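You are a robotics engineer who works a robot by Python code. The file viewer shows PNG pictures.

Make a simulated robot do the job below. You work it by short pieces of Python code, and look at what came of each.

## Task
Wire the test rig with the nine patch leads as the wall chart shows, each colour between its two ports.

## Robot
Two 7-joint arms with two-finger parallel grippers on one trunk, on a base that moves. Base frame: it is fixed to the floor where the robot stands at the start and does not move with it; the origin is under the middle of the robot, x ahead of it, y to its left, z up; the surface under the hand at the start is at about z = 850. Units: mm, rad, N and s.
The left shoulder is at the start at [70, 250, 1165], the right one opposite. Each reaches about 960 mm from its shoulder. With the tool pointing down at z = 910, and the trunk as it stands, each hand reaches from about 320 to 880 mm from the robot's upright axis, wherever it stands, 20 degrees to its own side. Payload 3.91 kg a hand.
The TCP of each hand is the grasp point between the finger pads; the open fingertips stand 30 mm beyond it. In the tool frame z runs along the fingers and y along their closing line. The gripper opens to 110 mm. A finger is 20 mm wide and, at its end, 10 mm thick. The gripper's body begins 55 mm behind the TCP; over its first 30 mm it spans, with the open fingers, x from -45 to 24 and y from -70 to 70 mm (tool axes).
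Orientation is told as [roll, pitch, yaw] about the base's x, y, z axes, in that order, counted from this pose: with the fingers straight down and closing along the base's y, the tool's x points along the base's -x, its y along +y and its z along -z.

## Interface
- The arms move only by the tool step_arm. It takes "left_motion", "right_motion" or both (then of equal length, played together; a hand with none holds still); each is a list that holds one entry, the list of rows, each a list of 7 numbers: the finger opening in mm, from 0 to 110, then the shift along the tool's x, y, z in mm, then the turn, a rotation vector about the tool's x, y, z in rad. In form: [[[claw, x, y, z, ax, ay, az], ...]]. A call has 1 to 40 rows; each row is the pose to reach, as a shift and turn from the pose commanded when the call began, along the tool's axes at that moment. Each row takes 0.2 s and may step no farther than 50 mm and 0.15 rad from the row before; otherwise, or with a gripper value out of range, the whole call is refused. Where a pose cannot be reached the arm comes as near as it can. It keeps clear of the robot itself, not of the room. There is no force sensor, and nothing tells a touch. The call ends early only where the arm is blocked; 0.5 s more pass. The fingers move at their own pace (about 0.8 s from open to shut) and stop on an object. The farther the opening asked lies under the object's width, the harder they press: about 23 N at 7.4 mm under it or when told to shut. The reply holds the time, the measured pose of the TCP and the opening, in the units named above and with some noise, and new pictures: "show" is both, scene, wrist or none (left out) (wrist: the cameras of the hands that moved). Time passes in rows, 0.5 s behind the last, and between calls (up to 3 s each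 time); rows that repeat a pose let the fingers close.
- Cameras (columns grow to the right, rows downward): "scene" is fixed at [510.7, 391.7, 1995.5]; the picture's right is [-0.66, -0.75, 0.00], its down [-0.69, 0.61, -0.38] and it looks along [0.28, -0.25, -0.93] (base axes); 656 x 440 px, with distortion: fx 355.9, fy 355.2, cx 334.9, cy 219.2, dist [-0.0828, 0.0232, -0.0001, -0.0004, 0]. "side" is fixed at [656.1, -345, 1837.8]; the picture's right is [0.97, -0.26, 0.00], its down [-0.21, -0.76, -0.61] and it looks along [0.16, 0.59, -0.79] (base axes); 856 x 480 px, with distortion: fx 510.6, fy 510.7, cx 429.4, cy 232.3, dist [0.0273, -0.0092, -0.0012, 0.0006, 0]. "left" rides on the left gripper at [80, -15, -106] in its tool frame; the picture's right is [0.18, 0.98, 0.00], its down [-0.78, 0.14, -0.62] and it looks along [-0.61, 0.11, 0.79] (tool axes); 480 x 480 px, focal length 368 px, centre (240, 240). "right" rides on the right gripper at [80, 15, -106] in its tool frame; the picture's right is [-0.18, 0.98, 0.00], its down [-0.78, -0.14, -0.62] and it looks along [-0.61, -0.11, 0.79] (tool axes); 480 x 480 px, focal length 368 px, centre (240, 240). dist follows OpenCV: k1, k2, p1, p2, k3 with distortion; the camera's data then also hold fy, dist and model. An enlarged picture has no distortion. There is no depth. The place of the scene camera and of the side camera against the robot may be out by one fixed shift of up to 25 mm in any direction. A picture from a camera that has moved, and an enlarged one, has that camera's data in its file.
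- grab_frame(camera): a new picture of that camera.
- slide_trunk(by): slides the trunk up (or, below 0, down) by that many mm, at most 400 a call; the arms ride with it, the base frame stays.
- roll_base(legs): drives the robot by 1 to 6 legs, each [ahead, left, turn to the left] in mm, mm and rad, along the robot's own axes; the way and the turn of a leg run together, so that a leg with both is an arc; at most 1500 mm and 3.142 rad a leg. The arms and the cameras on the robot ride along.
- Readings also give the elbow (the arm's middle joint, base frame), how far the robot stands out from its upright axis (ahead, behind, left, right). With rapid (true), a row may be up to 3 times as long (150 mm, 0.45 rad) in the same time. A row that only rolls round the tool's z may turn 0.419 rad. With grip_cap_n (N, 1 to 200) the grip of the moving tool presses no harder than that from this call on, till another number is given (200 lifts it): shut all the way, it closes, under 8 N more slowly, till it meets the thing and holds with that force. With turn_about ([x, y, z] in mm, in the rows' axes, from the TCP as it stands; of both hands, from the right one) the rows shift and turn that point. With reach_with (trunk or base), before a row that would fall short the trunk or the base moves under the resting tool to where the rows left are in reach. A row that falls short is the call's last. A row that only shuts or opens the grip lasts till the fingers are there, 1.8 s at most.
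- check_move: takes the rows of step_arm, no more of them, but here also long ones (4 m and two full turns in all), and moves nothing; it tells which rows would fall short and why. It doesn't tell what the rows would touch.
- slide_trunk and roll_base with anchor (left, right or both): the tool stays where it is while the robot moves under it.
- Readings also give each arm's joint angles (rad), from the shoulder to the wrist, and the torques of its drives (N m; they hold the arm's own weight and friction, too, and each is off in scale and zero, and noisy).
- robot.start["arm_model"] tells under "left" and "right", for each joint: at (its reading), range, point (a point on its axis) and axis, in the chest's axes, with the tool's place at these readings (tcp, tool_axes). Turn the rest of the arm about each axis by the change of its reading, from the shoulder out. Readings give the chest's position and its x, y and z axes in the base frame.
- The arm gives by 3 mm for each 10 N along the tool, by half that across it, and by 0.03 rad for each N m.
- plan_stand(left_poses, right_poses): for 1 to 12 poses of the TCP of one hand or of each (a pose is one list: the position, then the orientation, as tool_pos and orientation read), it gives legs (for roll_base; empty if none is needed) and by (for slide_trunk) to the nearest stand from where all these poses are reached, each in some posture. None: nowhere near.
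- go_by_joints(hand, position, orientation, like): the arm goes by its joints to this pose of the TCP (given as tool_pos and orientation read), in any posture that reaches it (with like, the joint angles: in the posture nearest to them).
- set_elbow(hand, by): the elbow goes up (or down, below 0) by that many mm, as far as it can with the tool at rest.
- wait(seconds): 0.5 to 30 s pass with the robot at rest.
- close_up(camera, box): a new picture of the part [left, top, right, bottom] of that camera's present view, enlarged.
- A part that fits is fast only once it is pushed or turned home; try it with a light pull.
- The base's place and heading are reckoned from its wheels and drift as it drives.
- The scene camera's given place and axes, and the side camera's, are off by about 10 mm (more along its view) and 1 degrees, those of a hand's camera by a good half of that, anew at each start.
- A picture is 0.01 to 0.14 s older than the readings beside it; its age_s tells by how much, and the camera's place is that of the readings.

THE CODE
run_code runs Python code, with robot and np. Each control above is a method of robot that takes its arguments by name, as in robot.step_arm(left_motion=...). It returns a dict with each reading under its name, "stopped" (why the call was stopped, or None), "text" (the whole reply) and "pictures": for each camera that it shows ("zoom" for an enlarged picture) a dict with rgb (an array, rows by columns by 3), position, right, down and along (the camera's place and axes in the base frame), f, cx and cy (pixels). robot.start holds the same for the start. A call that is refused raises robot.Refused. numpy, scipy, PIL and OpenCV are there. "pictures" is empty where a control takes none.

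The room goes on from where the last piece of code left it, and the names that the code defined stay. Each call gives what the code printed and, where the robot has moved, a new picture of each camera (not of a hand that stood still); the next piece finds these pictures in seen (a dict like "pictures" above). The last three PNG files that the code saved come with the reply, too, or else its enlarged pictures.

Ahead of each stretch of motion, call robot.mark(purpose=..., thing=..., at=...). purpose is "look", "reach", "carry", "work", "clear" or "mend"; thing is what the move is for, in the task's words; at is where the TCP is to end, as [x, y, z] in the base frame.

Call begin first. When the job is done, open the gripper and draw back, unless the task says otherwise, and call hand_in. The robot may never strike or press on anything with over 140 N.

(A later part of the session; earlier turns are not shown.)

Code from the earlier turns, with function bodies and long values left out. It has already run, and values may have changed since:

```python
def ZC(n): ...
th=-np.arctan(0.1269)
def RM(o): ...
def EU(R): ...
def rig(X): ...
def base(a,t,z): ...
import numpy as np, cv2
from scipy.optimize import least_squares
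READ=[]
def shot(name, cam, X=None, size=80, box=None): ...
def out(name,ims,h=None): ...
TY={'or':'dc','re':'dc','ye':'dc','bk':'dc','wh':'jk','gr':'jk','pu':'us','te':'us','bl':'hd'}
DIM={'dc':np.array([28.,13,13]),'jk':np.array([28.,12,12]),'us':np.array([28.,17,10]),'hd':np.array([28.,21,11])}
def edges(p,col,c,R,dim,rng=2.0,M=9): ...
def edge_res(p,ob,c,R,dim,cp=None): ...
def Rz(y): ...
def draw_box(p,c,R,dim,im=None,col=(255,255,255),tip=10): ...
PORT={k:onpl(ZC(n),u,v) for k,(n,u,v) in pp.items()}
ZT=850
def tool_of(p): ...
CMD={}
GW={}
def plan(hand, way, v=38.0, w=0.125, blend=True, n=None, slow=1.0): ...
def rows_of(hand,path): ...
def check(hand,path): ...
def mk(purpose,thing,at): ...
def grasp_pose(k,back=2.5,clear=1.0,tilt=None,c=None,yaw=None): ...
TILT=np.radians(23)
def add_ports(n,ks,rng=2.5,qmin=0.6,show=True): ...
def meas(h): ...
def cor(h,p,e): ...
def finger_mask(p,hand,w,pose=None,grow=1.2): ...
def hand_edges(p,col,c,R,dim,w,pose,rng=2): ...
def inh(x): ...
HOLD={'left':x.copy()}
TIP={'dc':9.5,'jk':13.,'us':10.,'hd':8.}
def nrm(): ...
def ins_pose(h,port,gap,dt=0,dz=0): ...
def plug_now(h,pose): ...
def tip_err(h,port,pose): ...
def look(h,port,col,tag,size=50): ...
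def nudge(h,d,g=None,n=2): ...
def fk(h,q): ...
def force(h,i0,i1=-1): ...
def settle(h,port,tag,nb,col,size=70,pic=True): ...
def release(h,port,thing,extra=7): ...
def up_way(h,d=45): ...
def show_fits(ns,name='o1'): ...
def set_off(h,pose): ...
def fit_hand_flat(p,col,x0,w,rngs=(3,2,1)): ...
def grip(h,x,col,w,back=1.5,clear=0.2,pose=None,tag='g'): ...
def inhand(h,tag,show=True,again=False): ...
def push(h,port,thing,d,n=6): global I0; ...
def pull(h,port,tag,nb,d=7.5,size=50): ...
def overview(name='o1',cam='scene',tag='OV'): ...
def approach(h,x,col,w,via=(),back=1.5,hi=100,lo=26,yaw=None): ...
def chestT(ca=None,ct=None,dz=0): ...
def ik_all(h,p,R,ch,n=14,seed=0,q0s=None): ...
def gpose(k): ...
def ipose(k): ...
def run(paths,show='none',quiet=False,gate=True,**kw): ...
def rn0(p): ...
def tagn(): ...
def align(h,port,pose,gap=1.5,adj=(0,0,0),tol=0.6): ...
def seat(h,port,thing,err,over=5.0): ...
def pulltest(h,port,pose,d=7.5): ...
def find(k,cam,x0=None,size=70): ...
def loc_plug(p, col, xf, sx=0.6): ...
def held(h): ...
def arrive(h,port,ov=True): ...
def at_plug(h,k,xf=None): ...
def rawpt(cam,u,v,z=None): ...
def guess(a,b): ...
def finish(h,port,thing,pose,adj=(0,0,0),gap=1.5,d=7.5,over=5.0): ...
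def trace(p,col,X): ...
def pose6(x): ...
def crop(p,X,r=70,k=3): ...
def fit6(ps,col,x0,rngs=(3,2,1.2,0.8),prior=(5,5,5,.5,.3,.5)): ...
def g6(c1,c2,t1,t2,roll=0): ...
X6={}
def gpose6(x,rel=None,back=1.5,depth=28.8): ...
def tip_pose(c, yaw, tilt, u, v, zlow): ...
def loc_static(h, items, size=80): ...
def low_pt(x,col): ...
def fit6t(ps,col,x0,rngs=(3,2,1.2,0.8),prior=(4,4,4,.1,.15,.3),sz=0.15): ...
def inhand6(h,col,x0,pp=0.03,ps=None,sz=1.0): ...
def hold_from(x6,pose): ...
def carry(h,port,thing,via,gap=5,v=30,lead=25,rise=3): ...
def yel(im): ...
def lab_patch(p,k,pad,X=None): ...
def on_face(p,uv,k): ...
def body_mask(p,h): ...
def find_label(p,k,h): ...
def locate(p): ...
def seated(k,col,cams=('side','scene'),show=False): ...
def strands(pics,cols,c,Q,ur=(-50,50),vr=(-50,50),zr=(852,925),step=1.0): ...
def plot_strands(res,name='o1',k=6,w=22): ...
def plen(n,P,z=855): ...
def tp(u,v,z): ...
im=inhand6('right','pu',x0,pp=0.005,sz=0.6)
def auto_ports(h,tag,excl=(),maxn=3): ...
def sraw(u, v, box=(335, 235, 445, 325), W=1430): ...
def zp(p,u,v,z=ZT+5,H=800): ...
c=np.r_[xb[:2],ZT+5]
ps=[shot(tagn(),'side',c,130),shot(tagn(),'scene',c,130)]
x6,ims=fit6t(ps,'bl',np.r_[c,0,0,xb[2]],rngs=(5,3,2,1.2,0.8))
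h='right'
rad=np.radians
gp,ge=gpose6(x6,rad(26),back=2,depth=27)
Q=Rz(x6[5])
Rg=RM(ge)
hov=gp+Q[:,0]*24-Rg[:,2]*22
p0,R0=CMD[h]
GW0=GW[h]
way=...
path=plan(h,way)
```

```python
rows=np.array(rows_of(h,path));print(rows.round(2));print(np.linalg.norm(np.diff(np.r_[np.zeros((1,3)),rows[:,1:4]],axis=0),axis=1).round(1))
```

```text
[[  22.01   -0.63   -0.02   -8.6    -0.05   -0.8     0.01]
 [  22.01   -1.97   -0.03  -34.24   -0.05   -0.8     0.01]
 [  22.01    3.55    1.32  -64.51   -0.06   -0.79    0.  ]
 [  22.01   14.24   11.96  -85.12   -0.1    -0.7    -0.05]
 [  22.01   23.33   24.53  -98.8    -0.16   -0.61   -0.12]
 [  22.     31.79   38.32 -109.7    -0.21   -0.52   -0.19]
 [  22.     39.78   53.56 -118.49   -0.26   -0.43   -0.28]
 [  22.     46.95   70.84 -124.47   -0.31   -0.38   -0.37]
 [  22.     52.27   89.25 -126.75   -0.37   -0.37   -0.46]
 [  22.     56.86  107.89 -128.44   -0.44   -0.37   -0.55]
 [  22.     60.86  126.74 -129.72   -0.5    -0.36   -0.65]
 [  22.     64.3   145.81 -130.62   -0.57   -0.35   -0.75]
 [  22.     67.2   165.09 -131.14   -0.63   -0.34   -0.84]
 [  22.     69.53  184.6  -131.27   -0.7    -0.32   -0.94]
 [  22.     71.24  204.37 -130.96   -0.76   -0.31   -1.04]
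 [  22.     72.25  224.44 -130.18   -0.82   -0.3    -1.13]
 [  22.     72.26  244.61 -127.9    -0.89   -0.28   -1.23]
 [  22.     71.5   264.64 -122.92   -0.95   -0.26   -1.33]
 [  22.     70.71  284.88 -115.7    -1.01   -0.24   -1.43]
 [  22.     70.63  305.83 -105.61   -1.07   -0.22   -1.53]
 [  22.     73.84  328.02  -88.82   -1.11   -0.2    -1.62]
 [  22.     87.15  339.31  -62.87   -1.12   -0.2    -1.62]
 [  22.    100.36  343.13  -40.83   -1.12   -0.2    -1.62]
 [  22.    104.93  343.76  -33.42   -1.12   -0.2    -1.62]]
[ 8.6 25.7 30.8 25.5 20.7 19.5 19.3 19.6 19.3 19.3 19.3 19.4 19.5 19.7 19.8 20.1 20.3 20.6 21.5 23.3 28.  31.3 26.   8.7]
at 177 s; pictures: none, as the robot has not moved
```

```python
import types,dis
used={}
for n_,f_ in list(globals().items()):
    if isinstance(f_,types.FunctionType):
        def walk(co):
            for ins in dis.get_instructions(co):
                if ins.opname=='LOAD_GLOBAL': used.setdefault(ins.argval,set()).add(n_)
            for c_ in co.co_consts:
                if isinstance(c_,types.CodeType): walk(c_)
        walk(f_.__code__)
import builtins
print({k_:sorted(v_)[:6] for k_,v_ in used.items() if not hasattr(builtins,k_) and not callable(globals().get(k_)) and not isinstance(globals().get(k_),types.ModuleType)})
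```

```text
{'robot': ['_ap', 'check', 'meas', 'mk', 'run', 'shot'], 'Z': ['ZC', 'zoom'], 'MapWrapper': ['least_squares'], 'CC': ['ZC'], 'camof': ['ZC'], 'R0': ['EU', 'RM'], 'P0': ['base', 'face', 'lab_patch', 'plan', 'ports_from', 'rig'], 'N': ['base', 'carry', 'face', 'ipose', 'lab_patch', 'plan'], 'Tt': ['_ap', 'base', 'carry', 'f', 'face', 'find_label'], '_ni_support': ['gaussian_filter', 'map_coordinates'], '_prepad_for_spline_filter': ['map_coordinates'], 'spline_filter': ['map_coordinates'], '_nd_image': ['map_coordinates'], 'gaussian_filter1d': ['gaussian_filter'], 'READ': ['_ap', 'body_mask', 'campose', 'chestT', 'find', 'fit6'], 'PICS': ['BA', '_ap', 'add_ports', 'auto_ports', 'body_mask', 'inhand'], 'CAL': ['BA', 'campose', 'rawpix', 'tool_of'], 'ODO': ['BA', 'campose'], 'RN': ['BA', '_ap', 'campose', 'loc_plug', 'loc_static', 'locate'], 'MOUNT': ['campose', 'fobs', 'rawpix', 'tool_from_pic', 'tool_of'], 'NOM': ['campose', 'fobs', 'rawpix', 'tool_from_pic', 'tool_of'], 'PORT': ['_ap', 'auto_ports', 'f', 'find_label', 'find_port', 'ins_pose'], 'RIM': ['_ap', 'find_port'], 'PT': ['_ap', 'find_port', 'finish', 'ins_pose', 'look', 'pulltest'], 'SG': ['draw_box', 'edge_res', 'edges', 'low_pt'], 'RC': ['edge_res', 'edges', 'low_pt'], 'DEV': ['ports_from'], 'POBS': ['BA', '_ap', 'add_ports', 'auto_ports', 'locate'], 'EOBS': ['BA', 'redo_edges', 'show_fits'], 'XOBS': ['BA'], 'G': ['BA', 'f', 'ins_pose', 'nrm', 'seated', 'tip_err'], 'DIM': ['BA', 'approach', 'fit6', 'fit6t', 'fit_hand_flat', 'grip'], 'PL': ['BA', 'grasp_pose', 'pose_of'], 'TY': ['BA', 'approach', 'fit6', 'fit6t', 'fit_hand_flat', 'grip'], 'ZT': ['approach', 'at_plug', 'find', 'fit6', 'fit6t', 'fit_hand_flat'], 'TILT': ['Rtool', 'gpose6', 'grasp_pose', 'hold_from', 'inh', 'tp'], 'CMD': ['arrive', 'grip',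 'loc_plug', 'loc_static', 'meas', 'nudge'], 'GW': ['nudge', 'plan', 'run', 'up_way'], 'OFF': ['cor', 'meas', 'set_off'], 'HOLD': ['inhand', 'inhand6', 'ins_pose', 'plug_now'], 'TIP': ['finish', 'fit6', 'fit6t', 'fit_hand_flat', 'inhand', 'inhand6'], 'AM': ['fk', 'ik_all'], 'th': ['fit6', 'fit6t', 'fit_hand_flat', 'ipose', 'loc_plug'], 'GR': ['grip', 'inhand'], 'BIAS': ['carry'], 'I0': ['pull', 'pulltest', 'push'], 'LOBS': ['auto_ports', 'locate'], 'CNT': ['tagn'], 'DONE': ['_ap', 'pulltest'], 'PLN': ['at_plug', 'find'], 'k1': ['g6'], 'k2': ['g6'], 'c': ['tp'], 'xP': ['tp'], 'S_L': ['find_label', 'lab_patch'], 'LREF': ['find_label'], 'CO': ['plot_strands']}
at 177 s; pictures: none, as the robot has not moved
```

```python
R0=np.diag([-1.,1,-1])
print(EU(CMD[h][1]),RM([0,-TILT,th]).round(2),CMD[h][1].round(2))
print({k_:v_ for k_,v_ in READ[-1].items() if k_ in('w',)})
gp,ge=gpose6(x6,rad(26),back=2,depth=27);Q=Rz(x6[5]);Rg=RM(ge)
print('tilt',np.degrees(ge),'low corner',(gp+Rg[:,2]*30+Rg[:,0]*10)[2]-ZT, Rg.round(2))
hov=gp+Q[:,0]*24-Rg[:,2]*22
way=[up_way(h,55),(base(-125,-215,1010),[0,-TILT,th+rad(35)],22),(base(-150,-60,1005),[0,-TILT,th+rad(88)],22),(hov-Rg[:,2]*40+[0,0,22],ge,22),(hov,ge,22)]
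path=plan(h,way);print(len(path));print(np.array(rows_of(h,path)).round(2)[[0,1,2,3,-1]]);print([rig(q[0]).round(0).tolist() for q in path])
```

```text
[-0.   -0.4  -0.12] [[-0.91  0.13  0.39]
 [ 0.12  0.99 -0.05]
 [-0.39 -0.   -0.92]] [[-0.91  0.12  0.39]
 [ 0.11  0.99 -0.05]
 [-0.39  0.   -0.92]]
{'w': {'left': 24.2, 'right': 22.0}}
tilt [  0.   -21.57 111.93] low corner 0.05412503009131342 [[ 0.35 -0.93 -0.14]
 [-0.86 -0.37  0.34]
 [-0.37  0.   -0.93]]
24
[[ 22.01  -0.62  -0.02  -8.6    0.     0.    -0.  ]
 [ 22.01  -1.96  -0.03 -34.23   0.     0.    -0.  ]
 [ 22.01   3.54   1.3  -64.48  -0.     0.    -0.01]
 [ 22.01  15.06  12.94 -86.48  -0.04   0.    -0.1 ]
 [ 22.   104.93 343.76 -33.42  -0.79   0.02  -1.92]]
[[-35.0, -289.0, 922.0], [-43.0, -289.0, 946.0], [-60.0, -287.0, 972.0], [-79.0, -276.0, 987.0], [-94.0, -262.0, 997.0], [-106.0, -248.0, 1003.0], [-116.0, -233.0, 1008.0], [-124.0, -218.0, 1010.0], [-129.0, -201.0, 1010.0], [-134.0, -184.0, 1010.0], [-138.0, -165.0, 1009.0], [-142.0, -146.0, 1009.0], [-145.0, -126.0, 1008.0], [-148.0, -106.0, 1007.0], [-149.0, -85.0, 1006.0], [-150.0, -65.0, 1005.0], [-149.0, -44.0, 1003.0], [-147.0, -24.0, 999.0], [-143.0, -4.0, 993.0], [-139.0, 17.0, 983.0], [-136.0, 39.0, 967.0], [-138.0, 50.0, 937.0], [-141.0, 54.0, 912.0], [-143.0, 55.0, 903.0]]
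at 177 s; pictures: none, as the robot has not moved
```

```python
mk('reach','blue lead',gp);run({h:path})
pose,im,p=loc_static(h,[('bl',x6)],90)
ps=[shot(tagn(),'side',x6[:3],130),shot(tagn(),'scene',x6[:3],130)]
out('o1',[im,ps[0],ps[1]],520)
```

```text
right t 182.6 at [-140.52   54.85  905.  ] err [2.18 0.15 1.54] mrad [-3. -0. -0.] w 22.0 q [ 1.52  0.09 -1.68  1.18  1.89 -1.24 -1.06] elbow [-297. -325. 1134.]
true-cmd [1.6  1.07 1.72]
at 183 s; pictures: scene, right, side
```

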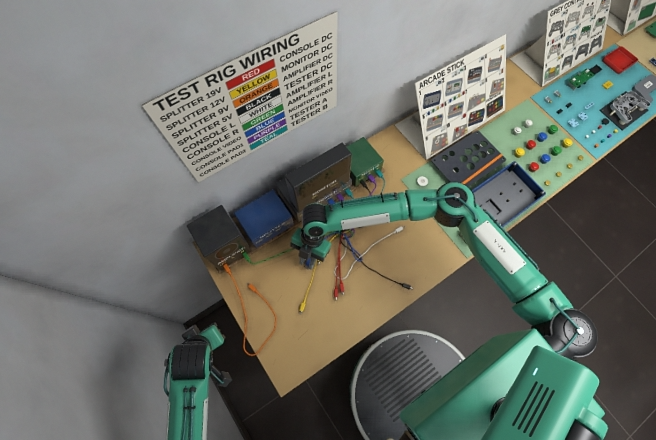

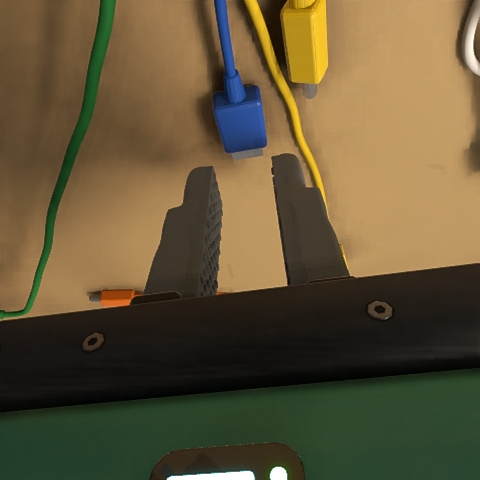

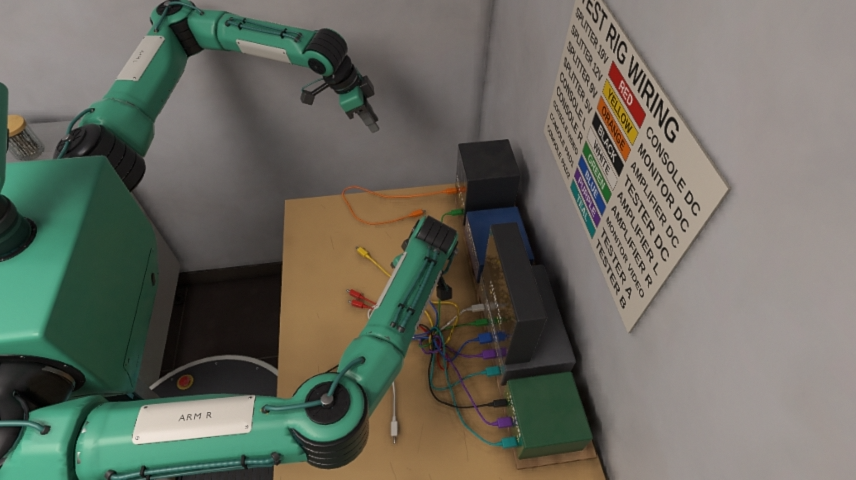

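```python
out('o2',[im],700)
```

```text
at 183 s; pictures: o2.png
```

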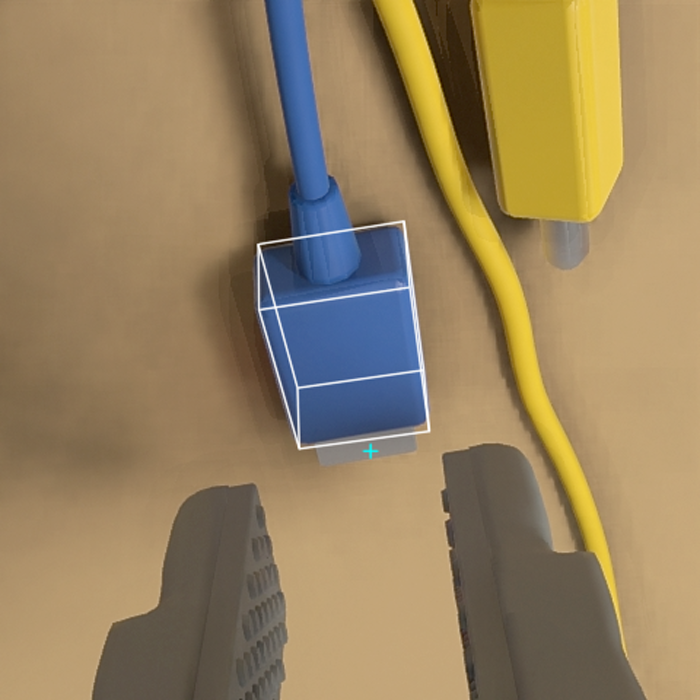

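```python
pa,ea=cor(h,gp+Q[:,0]*20+[0,0,0.3],ge);pb,eb=cor(h,gp,ge)
path=plan(h,[(pa,ea,22)],v=14)+[(pa+(pb-pa)*f_,RM(eb),22) for f_ in(0.4,0.8,1.0)]+[(pb,RM(eb),0)]
run({h:path})
pose=auto_ports(h,tagn());print('true-cmd',rig(pose[0])-rig(CMD[h][0]))
hf=hold_from(x6,pose);print(hf[:2],np.degrees(hf[2]))
im=inhand6(h,'bl',hf);out('o1',[im],600)
```

```text
right t 184.7 at [-137.35   42.55  884.1 ] err [-0.8   2.81  2.83] mrad [ 1. 10.  4.] w 18.2 q [ 1.48  0.11 -1.68  1.17  1.87 -1.24 -1.1 ] elbow [-298. -335. 1118.]
ports []
true-cmd [-0.28  3.05  2.88]
[ 1.25 27.82] 3.463229954629848
hold [ 4.17 28.21] 2.9 29
at 185 s; pictures: scene, right, side, o1.png
```

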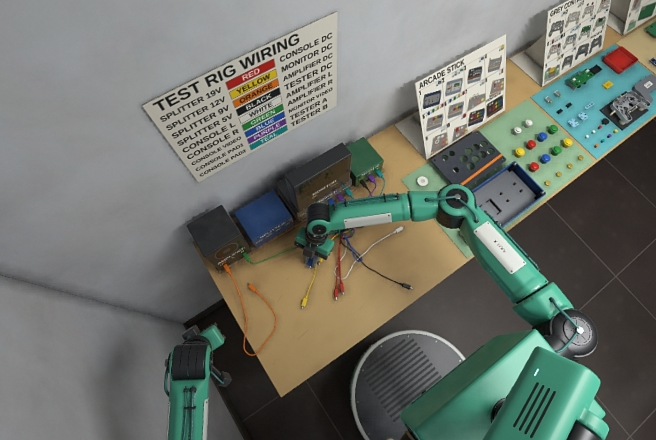

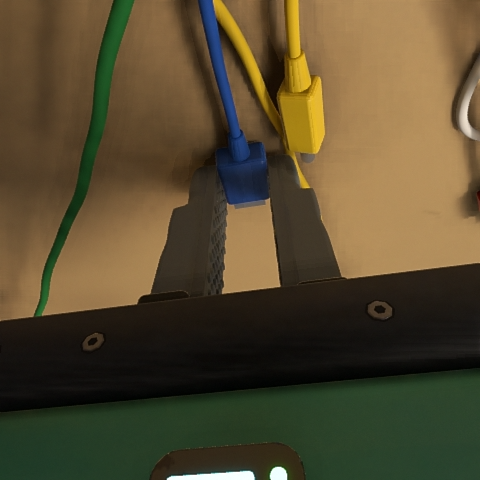

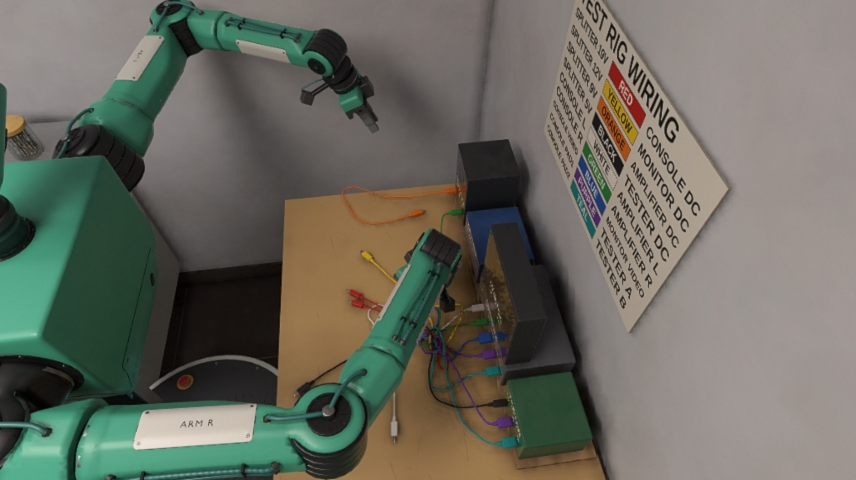

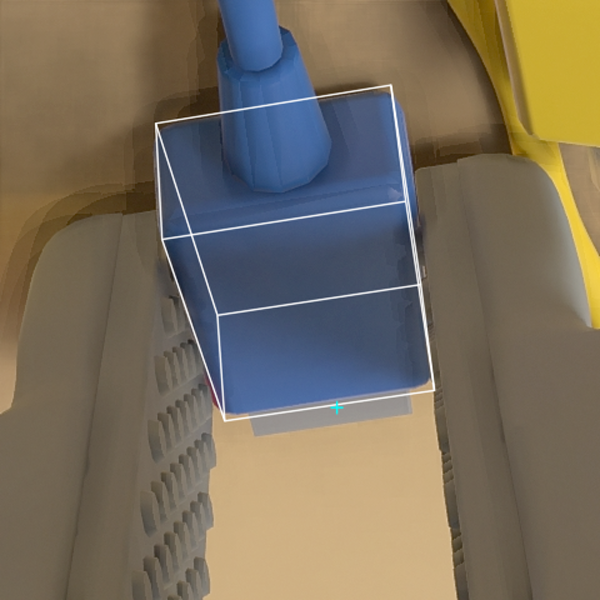

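```python
ps=[shot(tagn(),'side',x6[:3],130),shot(tagn(),'scene',x6[:3],130)]
ims=[]
for p_ in ps:
    q=crop(p_,x6[:3],70,4);ims.append(draw_box(q,*pose6(x6),DIM['hd'],q['rgb'].copy(),tip=9))
pose2,im2,p2=loc_static(h,[('bl',x6)],60)
print(hold_from(x6,pose2))
out('o1',ims+[im2],520)
```

```text
true-cmd [-0.7   6.06  3.98]
[ 4.29 27.79  0.06  0.  ]
at 185 s; pictures: o1.png
```

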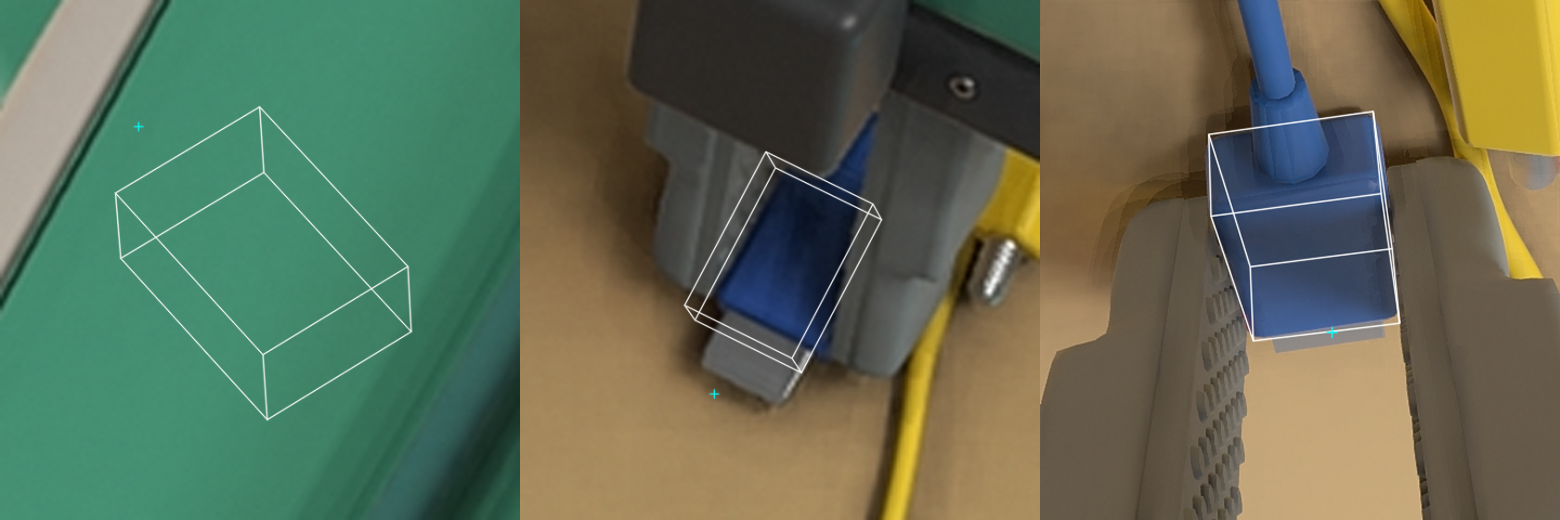

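```python
mk('mend','blue lead',CMD[h][0]-Q[:,0]*5.5)
pc,Rc=CMD[h];pn=pc-Q[:,0]*5.5
run({h:[(pc,Rc,23),(pn,Rc,23),(pn,Rc,23),(pn,Rc,0)]})
pose=auto_ports(h,tagn())
im=inhand6(h,'bl',np.array([-0.8,27.5,rad(3.3),0]),sz=1.5)
p_=shot(tagn(),'scene',x6[:3],130);q=crop(p_,x6[:3],70,4)
cl,Rl=inh(HOLD[h]);im2=draw_box(q,pose[0]+pose[1]@cl,pose[1]@Rl,DIM['hd'],q['rgb'].copy(),tip=9)
out('o1',[im,im2],600)
```

```text
right t 186.2 at [-133.55   35.67  883.1 ] err [0.31 0.74 1.83] mrad [4. 4. 4.] w 18.2 q [ 1.47  0.12 -1.67  1.18  1.87 -1.24 -1.1 ] elbow [-301. -338. 1116.]
ports []
hold [-1.37 27.81] 5.4 24
at 186 s; pictures: scene, right, side, o1.png
```

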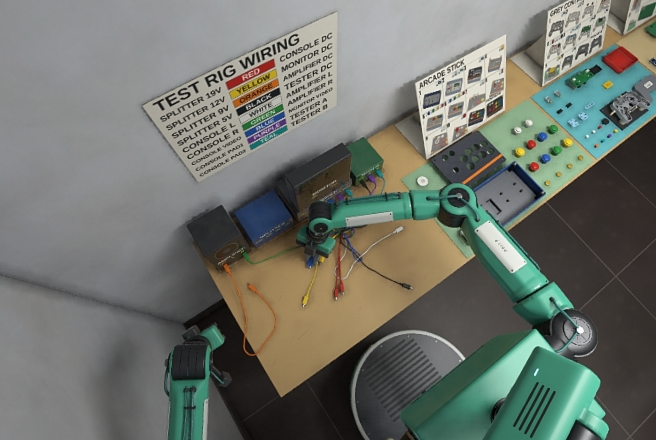

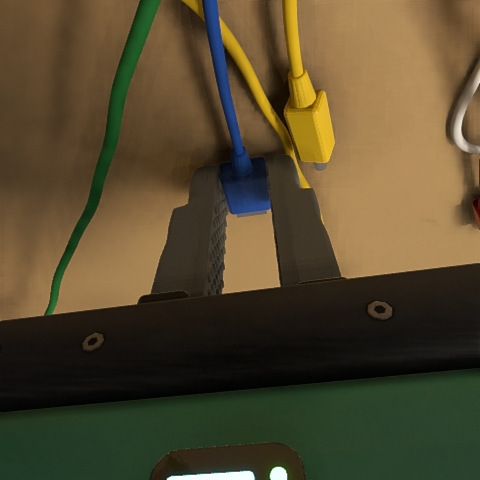

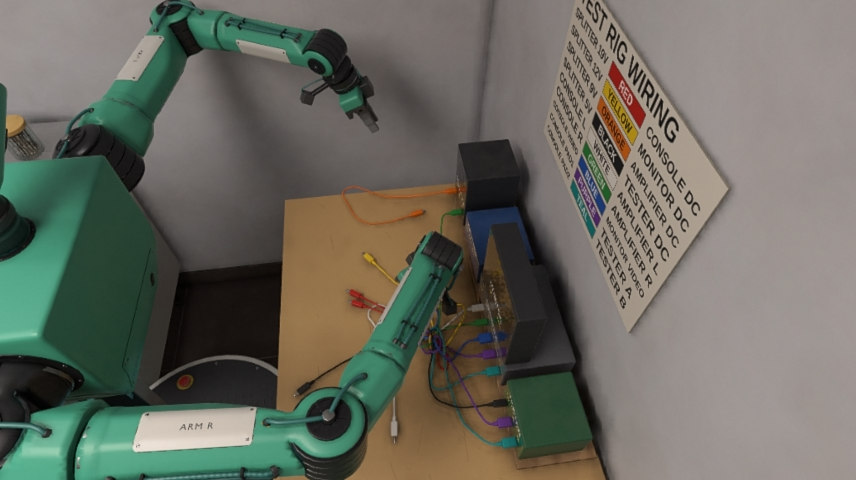

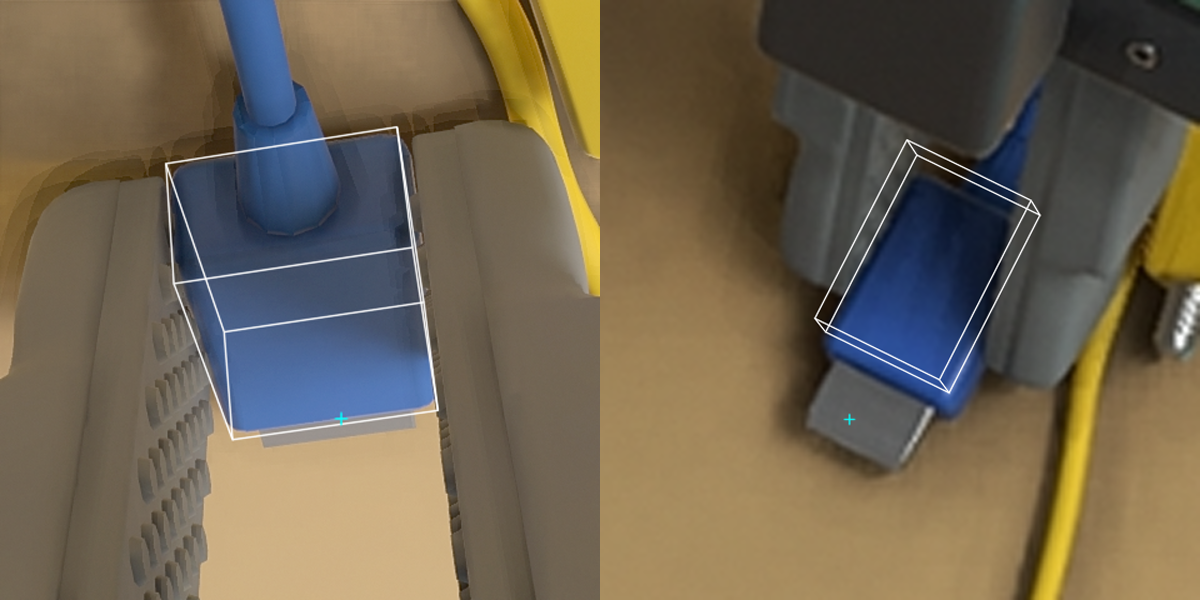

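```python
HOLD[h]=np.array([-1.6,27.8,rad(4.2),0])
path,ip=carry(h,'mon_V','blue lead',[(base(-136,25,935),th+rad(112)),(base(-135,-35,980),th+rad(70)),(base(-108,-110,995),th+rad(22))],gap=5,lead=20,rise=2)
print(len(path));mk('carry','blue lead',ip);run({h:path})
pose=arrive(h,'mon_V')
```

```text
22
right t 191.0 at [ -43.03 -136.7   987.8 ] err [0.2  0.83 0.49] mrad [-2. -0.  3.] w 18.1 q [ 1.8   0.39 -1.91  1.52  1.34 -1.13  1.21] elbow [-325. -444. 1238.]
ports [('mon_DC', 0.76, [-0.1, -0.1]), ('con_DC', 0.9, [-0.6, 0.1])]
tip err [-4.49  0.81  0.49] [-0.08 -0.08  0.27]
true-cmd [-0.02  1.18  0.74]
at 191 s; pictures: scene, right, side, o1.png, o2.png
```

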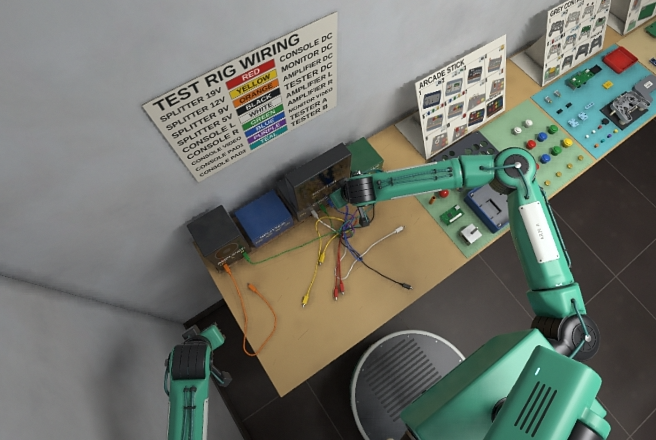

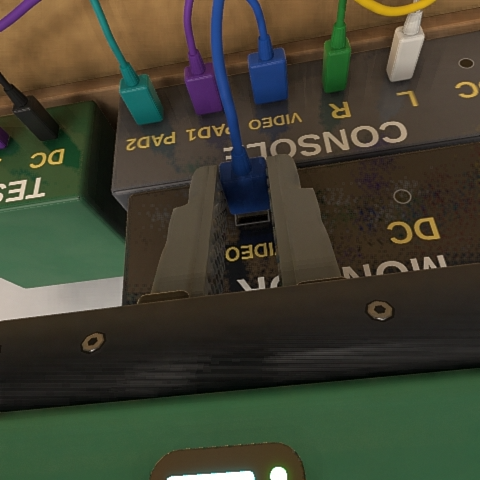

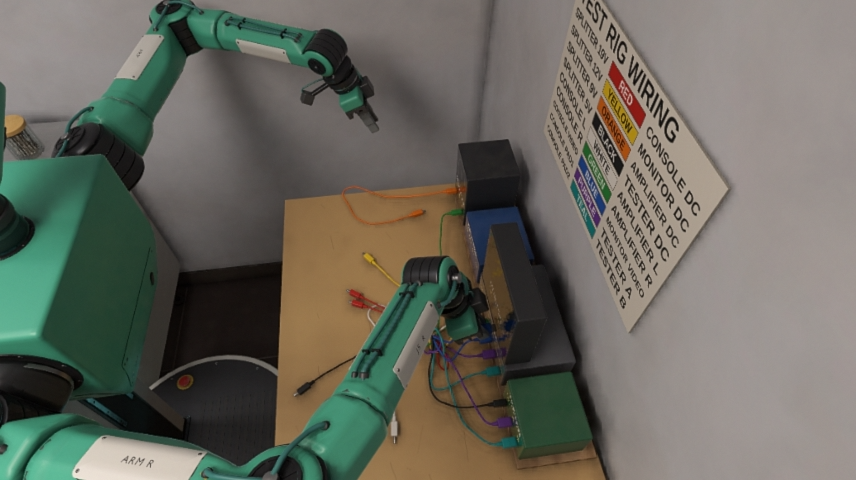

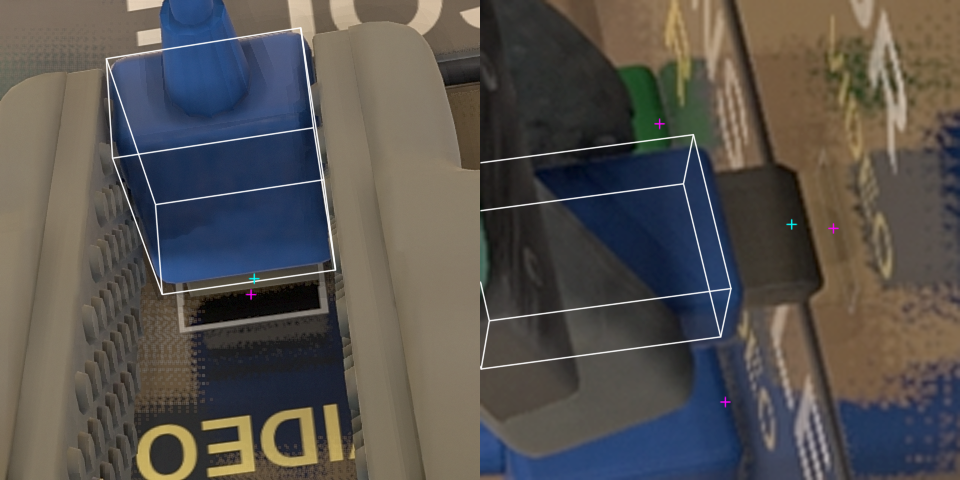

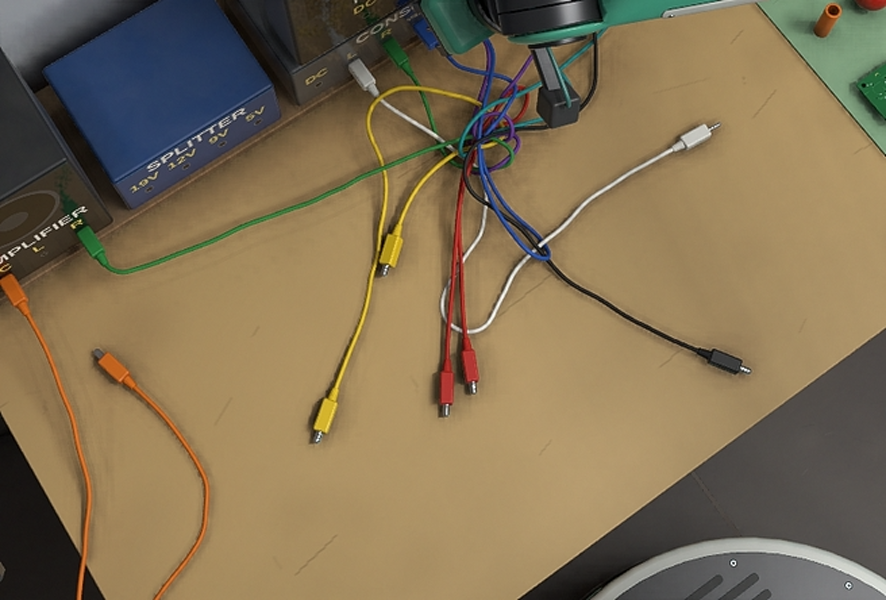

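```python
def refine_hold(h,col,pose,cams=('side',),rngs=(2,1.5,1),sp=0.03):
    dim=DIM[TY[col]];x0=np.array(HOLD[h],float);x=x0.copy();cl,Rl=inh(x);C=pose[0]+pose[1]@cl
    a=shot(tagn(),h,C,48);pt,Rt=tool_of(a);w=READ[-1]['w'][h];fx=[shot(tagn(),cm,C,130) for cm in cams]
    for rg in rngs:
        cl,Rl=inh(x);ob=hand_edges(a,col,pt+Rt@cl,Rt@Rl,dim,w,(pt,Rt),rg);obs=[edges(p,col,pt+Rt@cl,Rt@Rl,dim,rg,M=20) for p in fx]
        def f(x):
            cl,Rl=inh(x);return np.concatenate([edge_res(a,ob,pt+Rt@cl,Rt@Rl,dim)/(1.6*np.sqrt(max(len(ob),2)/2))]+[edge_res(p,o,pt+Rt@cl,Rt@Rl,dim)/(0.5*np.sqrt(max(len(o),2)/2)) for p,o in zip(fx,obs) if len(o)]+[(x-x0)/[2,2,sp,0.2]])
        x=least_squares(f,x,loss='soft_l1',x_scale=[1,1,.05,1]).x
    cl,Rl=inh(x);ims=[draw_box(a,pt+Rt@cl,Rt@Rl,dim,np.clip(255*(a['rgb']/255.)**0.65,0,255).astype(np.uint8),tip=TIP[TY[col]])]
    for p in fx: q=crop(p,C,60,4);ims.append(draw_box(q,pt+Rt@cl,Rt@Rl,dim,np.clip(255*(q['rgb']/255.)**0.65,0,255).astype(np.uint8),tip=TIP[TY[col]]))
    print('hold',x[:2].round(2),np.degrees(x[2]).round(1),x[3].round(2),len(ob),[len(o) for o in obs]);return x,ims
xh,ims=refine_hold(h,'bl',pose);out('o1',ims,600)
```

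```text
hold [-2.46 29.88] 4.4 0.01 23 [28]
at 191 s; pictures: o1.png
```

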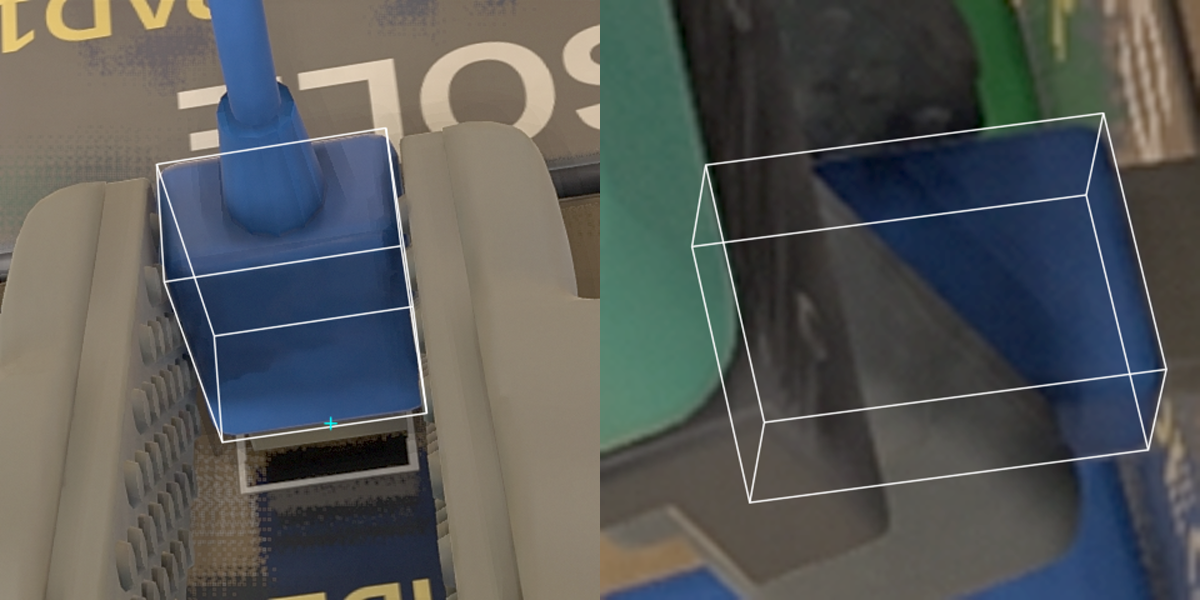

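```python
HOLD[h]=np.array([-2.2,28.9,rad(4.3),0]);print(tip_err(h,'mon_V',pose))
print(finish(h,'mon_V','blue lead',pose,d=8))
```

```text
(array([-3.45,  0.82, -0.25]), array([-0.08,  0.02,  0.27]))
ports [('mon_DC', 0.75, [-0.5, 0.1])]
labels [('con_R', 0.91, [-0.3, 0.2]), ('con_V', 0.75, [-0.2, 0.3]), ('con_P1', 0.4, [-4.5, 0.0]), ('con_P2', 0.9, [-0.2, 0.2]), ('mon_DC', 0.87, [-0.3, -0.8]), ('mon_V', 0.9, [-0.2, 0.2])]
at mouth [-1.18 -0.21 -0.2 ]
right t 193.3 at [ -30.8  -136.97  988.7 ] err [-4.7   1.11  0.94] mrad [ 3. 16.  6.] w 18.1 q [ 1.78  0.38 -1.89  1.45  1.38 -1.14  1.15] elbow [-324. -440. 1232.]
force [13.97 -1.12  2.09]
ports [('mon_DC', 0.75, [-0.2, 0.0])]
labels [('con_R', 0.91, [-0.3, 0.3]), ('con_V', 0.75, [0.0, 0.4]), ('con_P1', 0.51, [-4.5, 0.2]), ('con_P2', 0.9, [0.3, 0.3]), ('mon_DC', 0.87, [-0.3, -0.8]), ('mon_V', 0.76, [0.0, 0.2])]
tip err [ 8.29 -0.14  0.28] [0.02 1.09 0.31]
true-cmd [-4.94  0.74  1.51]
ports [('mon_DC', 0.73, [-0.4, 0.1])]
labels [('con_R', 0.91, [-0.3, 0.2]), ('con_V', 0.76, [-0.2, 0.3]), ('con_P1', 0.47, [-4.5, 0.2]), ('con_P2', 0.9, [-0.2, 0.2]), ('mon_DC', 0.87, [-0.3, -0.6]), ('mon_V', 0.76, [-0.3, 0.2])]
pull force [-2.86 -0.49 -0.37] depth 8.3 -> 8.1 true-cmd [2.39 0.86 0.81]
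True
at 194 s; pictures: scene, right, side, o1.png
```

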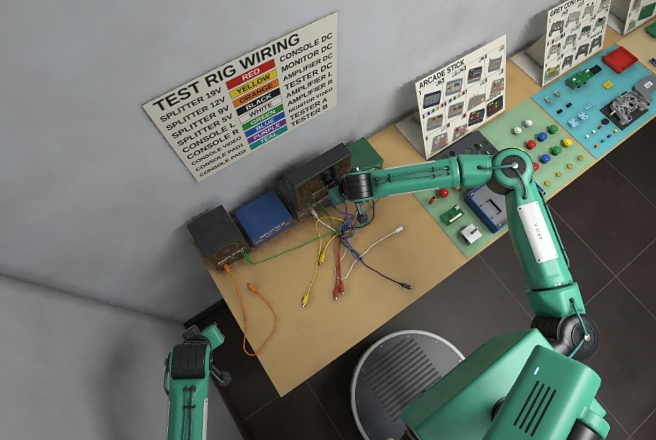

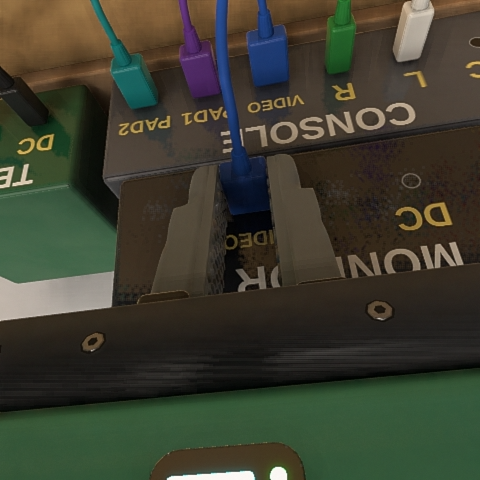

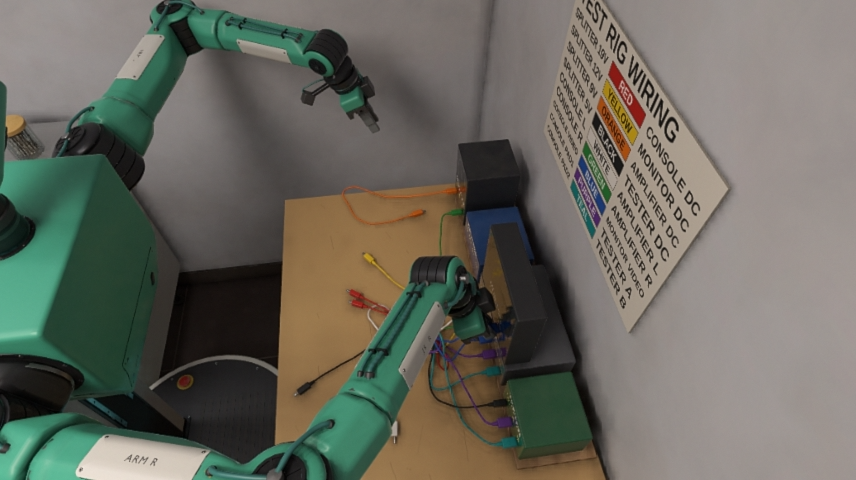

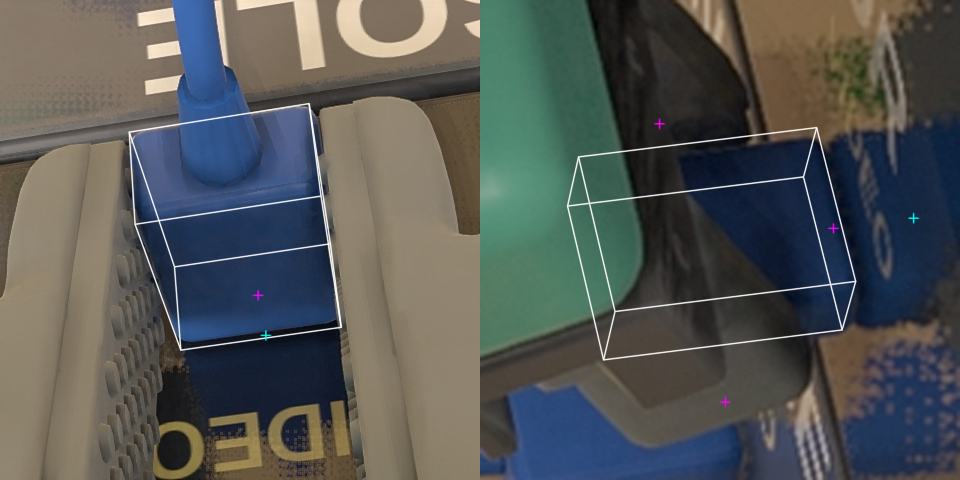

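```python
a=shot('OS2','side',box=[335,275,385,320]);b=shot('OV2','scene',box=[320,275,360,310]);out('o1',[a,b],600)
print(a['rgb'].shape,b['rgb'].shape)
xr1=guess(rawpt('side',366-11.5,275.3+17.5),rawpt('side',366-15,275.3+16));
```

```text
(479, 856, 3) (444, 656, 3)
at 194 s; pictures: o1.png
```

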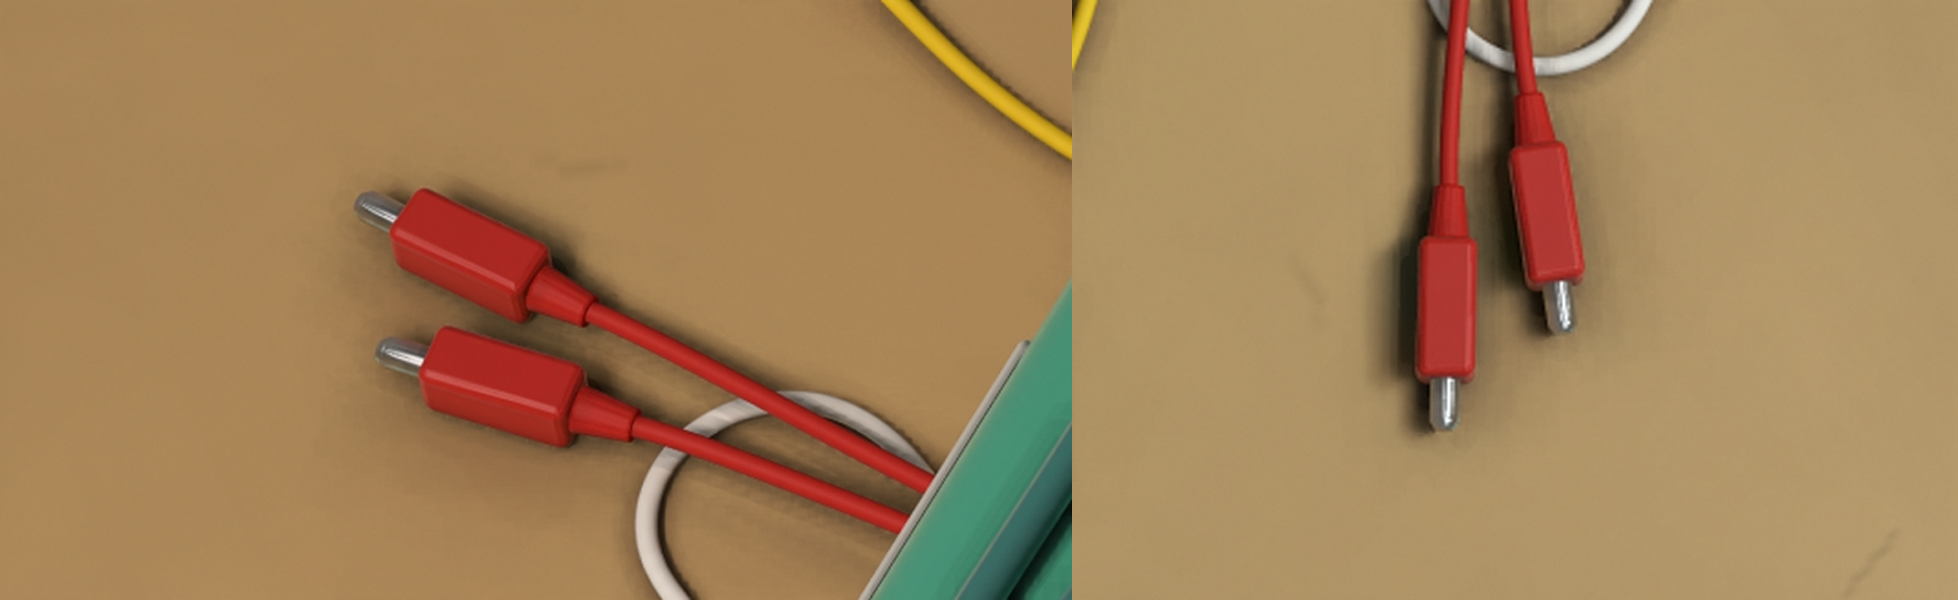

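```python
g1=guess(zp(a,470,255,H=600),zp(a,375,210,H=600));g2=guess(zp(a,502,385,H=600),zp(a,398,355,H=600))
ps=[shot(tagn(),'side',np.r_[g1[:2],ZT],130),shot(tagn(),'scene',np.r_[g1[:2],ZT],130)];ims=[]
for k_,g_ in(('re1',g1),('re2',g2)):
    X6[k_],im=fit6t(ps,'re',np.r_[g_[:2],ZT+5.2,0,0,g_[2]],rngs=(4,3,2,1.2,0.8));ims+=im
out('o1',ims,420)
for A_,B_ in(('re1','re2'),('re2','re1')):
    c1,R1=pose6(X6[A_]);c2,R2=pose6(X6[B_])
    print(A_,[( (R1.T@(c2+R2@[u_,v_,0]-c1))[:2]).round(1).tolist() for u_,v_ in((12.5,5.7),(12.5,-5.7),(-12.5,5.7),(-12.5,-5.7),(22,2.7),(22,-2.7))])
```

```text
re [-271.26   36.03  857.57] roll pitch yaw [ -1.1   4.5 143.2] [46, 44] above bench 6.2
re [-267.28   10.73  857.58] roll pitch yaw [  1.6   4.3 152.9] [46, 44] above bench 6.2
re1 [[-6.9, 25.6], [-5.0, 14.4], [-31.5, 21.4], [-29.6, 10.2], [3.0, 24.3], [3.9, 18.9]]
re2 [[28.3, -17.2], [26.4, -28.4], [3.6, -13.0], [1.7, -24.2], [37.2, -21.7], [36.3, -27.0]]
at 194 s; pictures: o1.png
```

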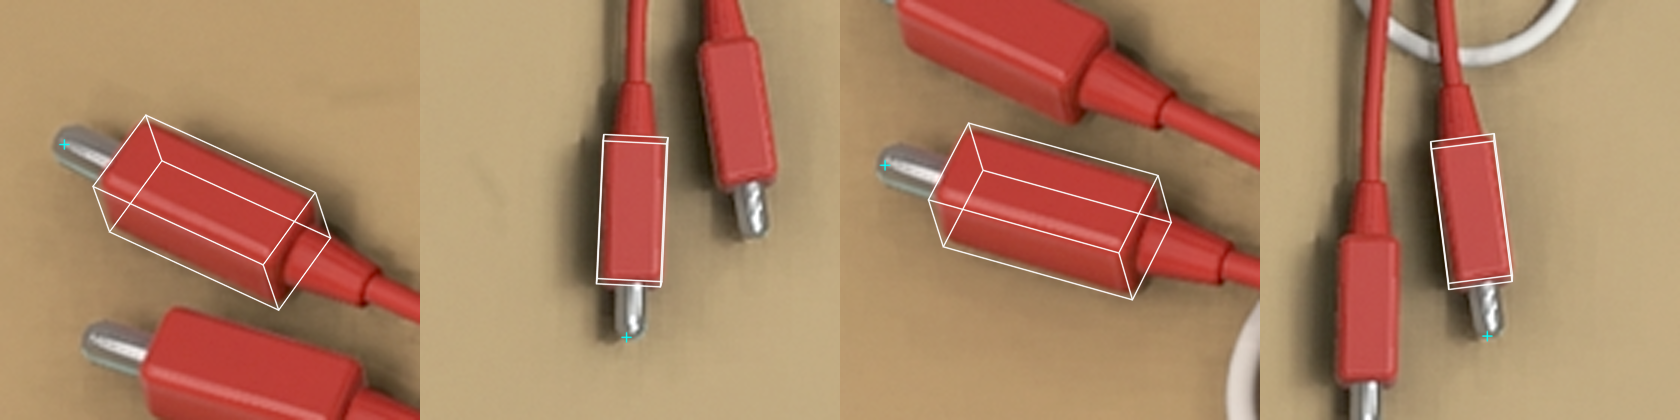

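```python
x6=X6['re1'].copy();h='right'
gp,ge=gpose6(x6,rad(26),back=2,depth=26.5);Q=Rz(x6[5]);Rg=RM(ge)
print('low corner',(gp+Rg[:,2]*30+Rg[:,0]*10)[2]-ZT)
hov=gp+Q[:,0]*18-Rg[:,2]*22
release(h,'mon_V','blue lead',6.4)
way=[up_way(h,45),(base(-135,-100,1030),[0,-TILT,th+rad(45)],18),(base(-215,-25,1000),[0,-TILT,th+rad(108)],18),(hov-Rg[:,2]*35+[0,0,18],ge,18),(hov,ge,18)]
path=plan(h,way);print(len(path))
mk('reach','red lead',gp);run({h:path})
pose,im,p=loc_static(h,[('re',X6['re1']),('re',X6['re2'])],100)
out('o1',[im],700);out('o2',shot('OV','scene',box=[245,175,425,325]),600)
```

```text
low corner -0.7090565388130017
27
right t 200.7 at [-271.82   36.17  902.6 ] err [-1.96  1.18 -0.11] mrad [-2.  6.  0.] w 18.7 q [ 1.49  0.19 -1.68  1.58  1.84 -1.28 -1.17] elbow [-303. -365. 1129.]
true-cmd [-2.41  0.47  0.2 ]
at 201 s; pictures: scene, right, side, o1.png, o2.png
```

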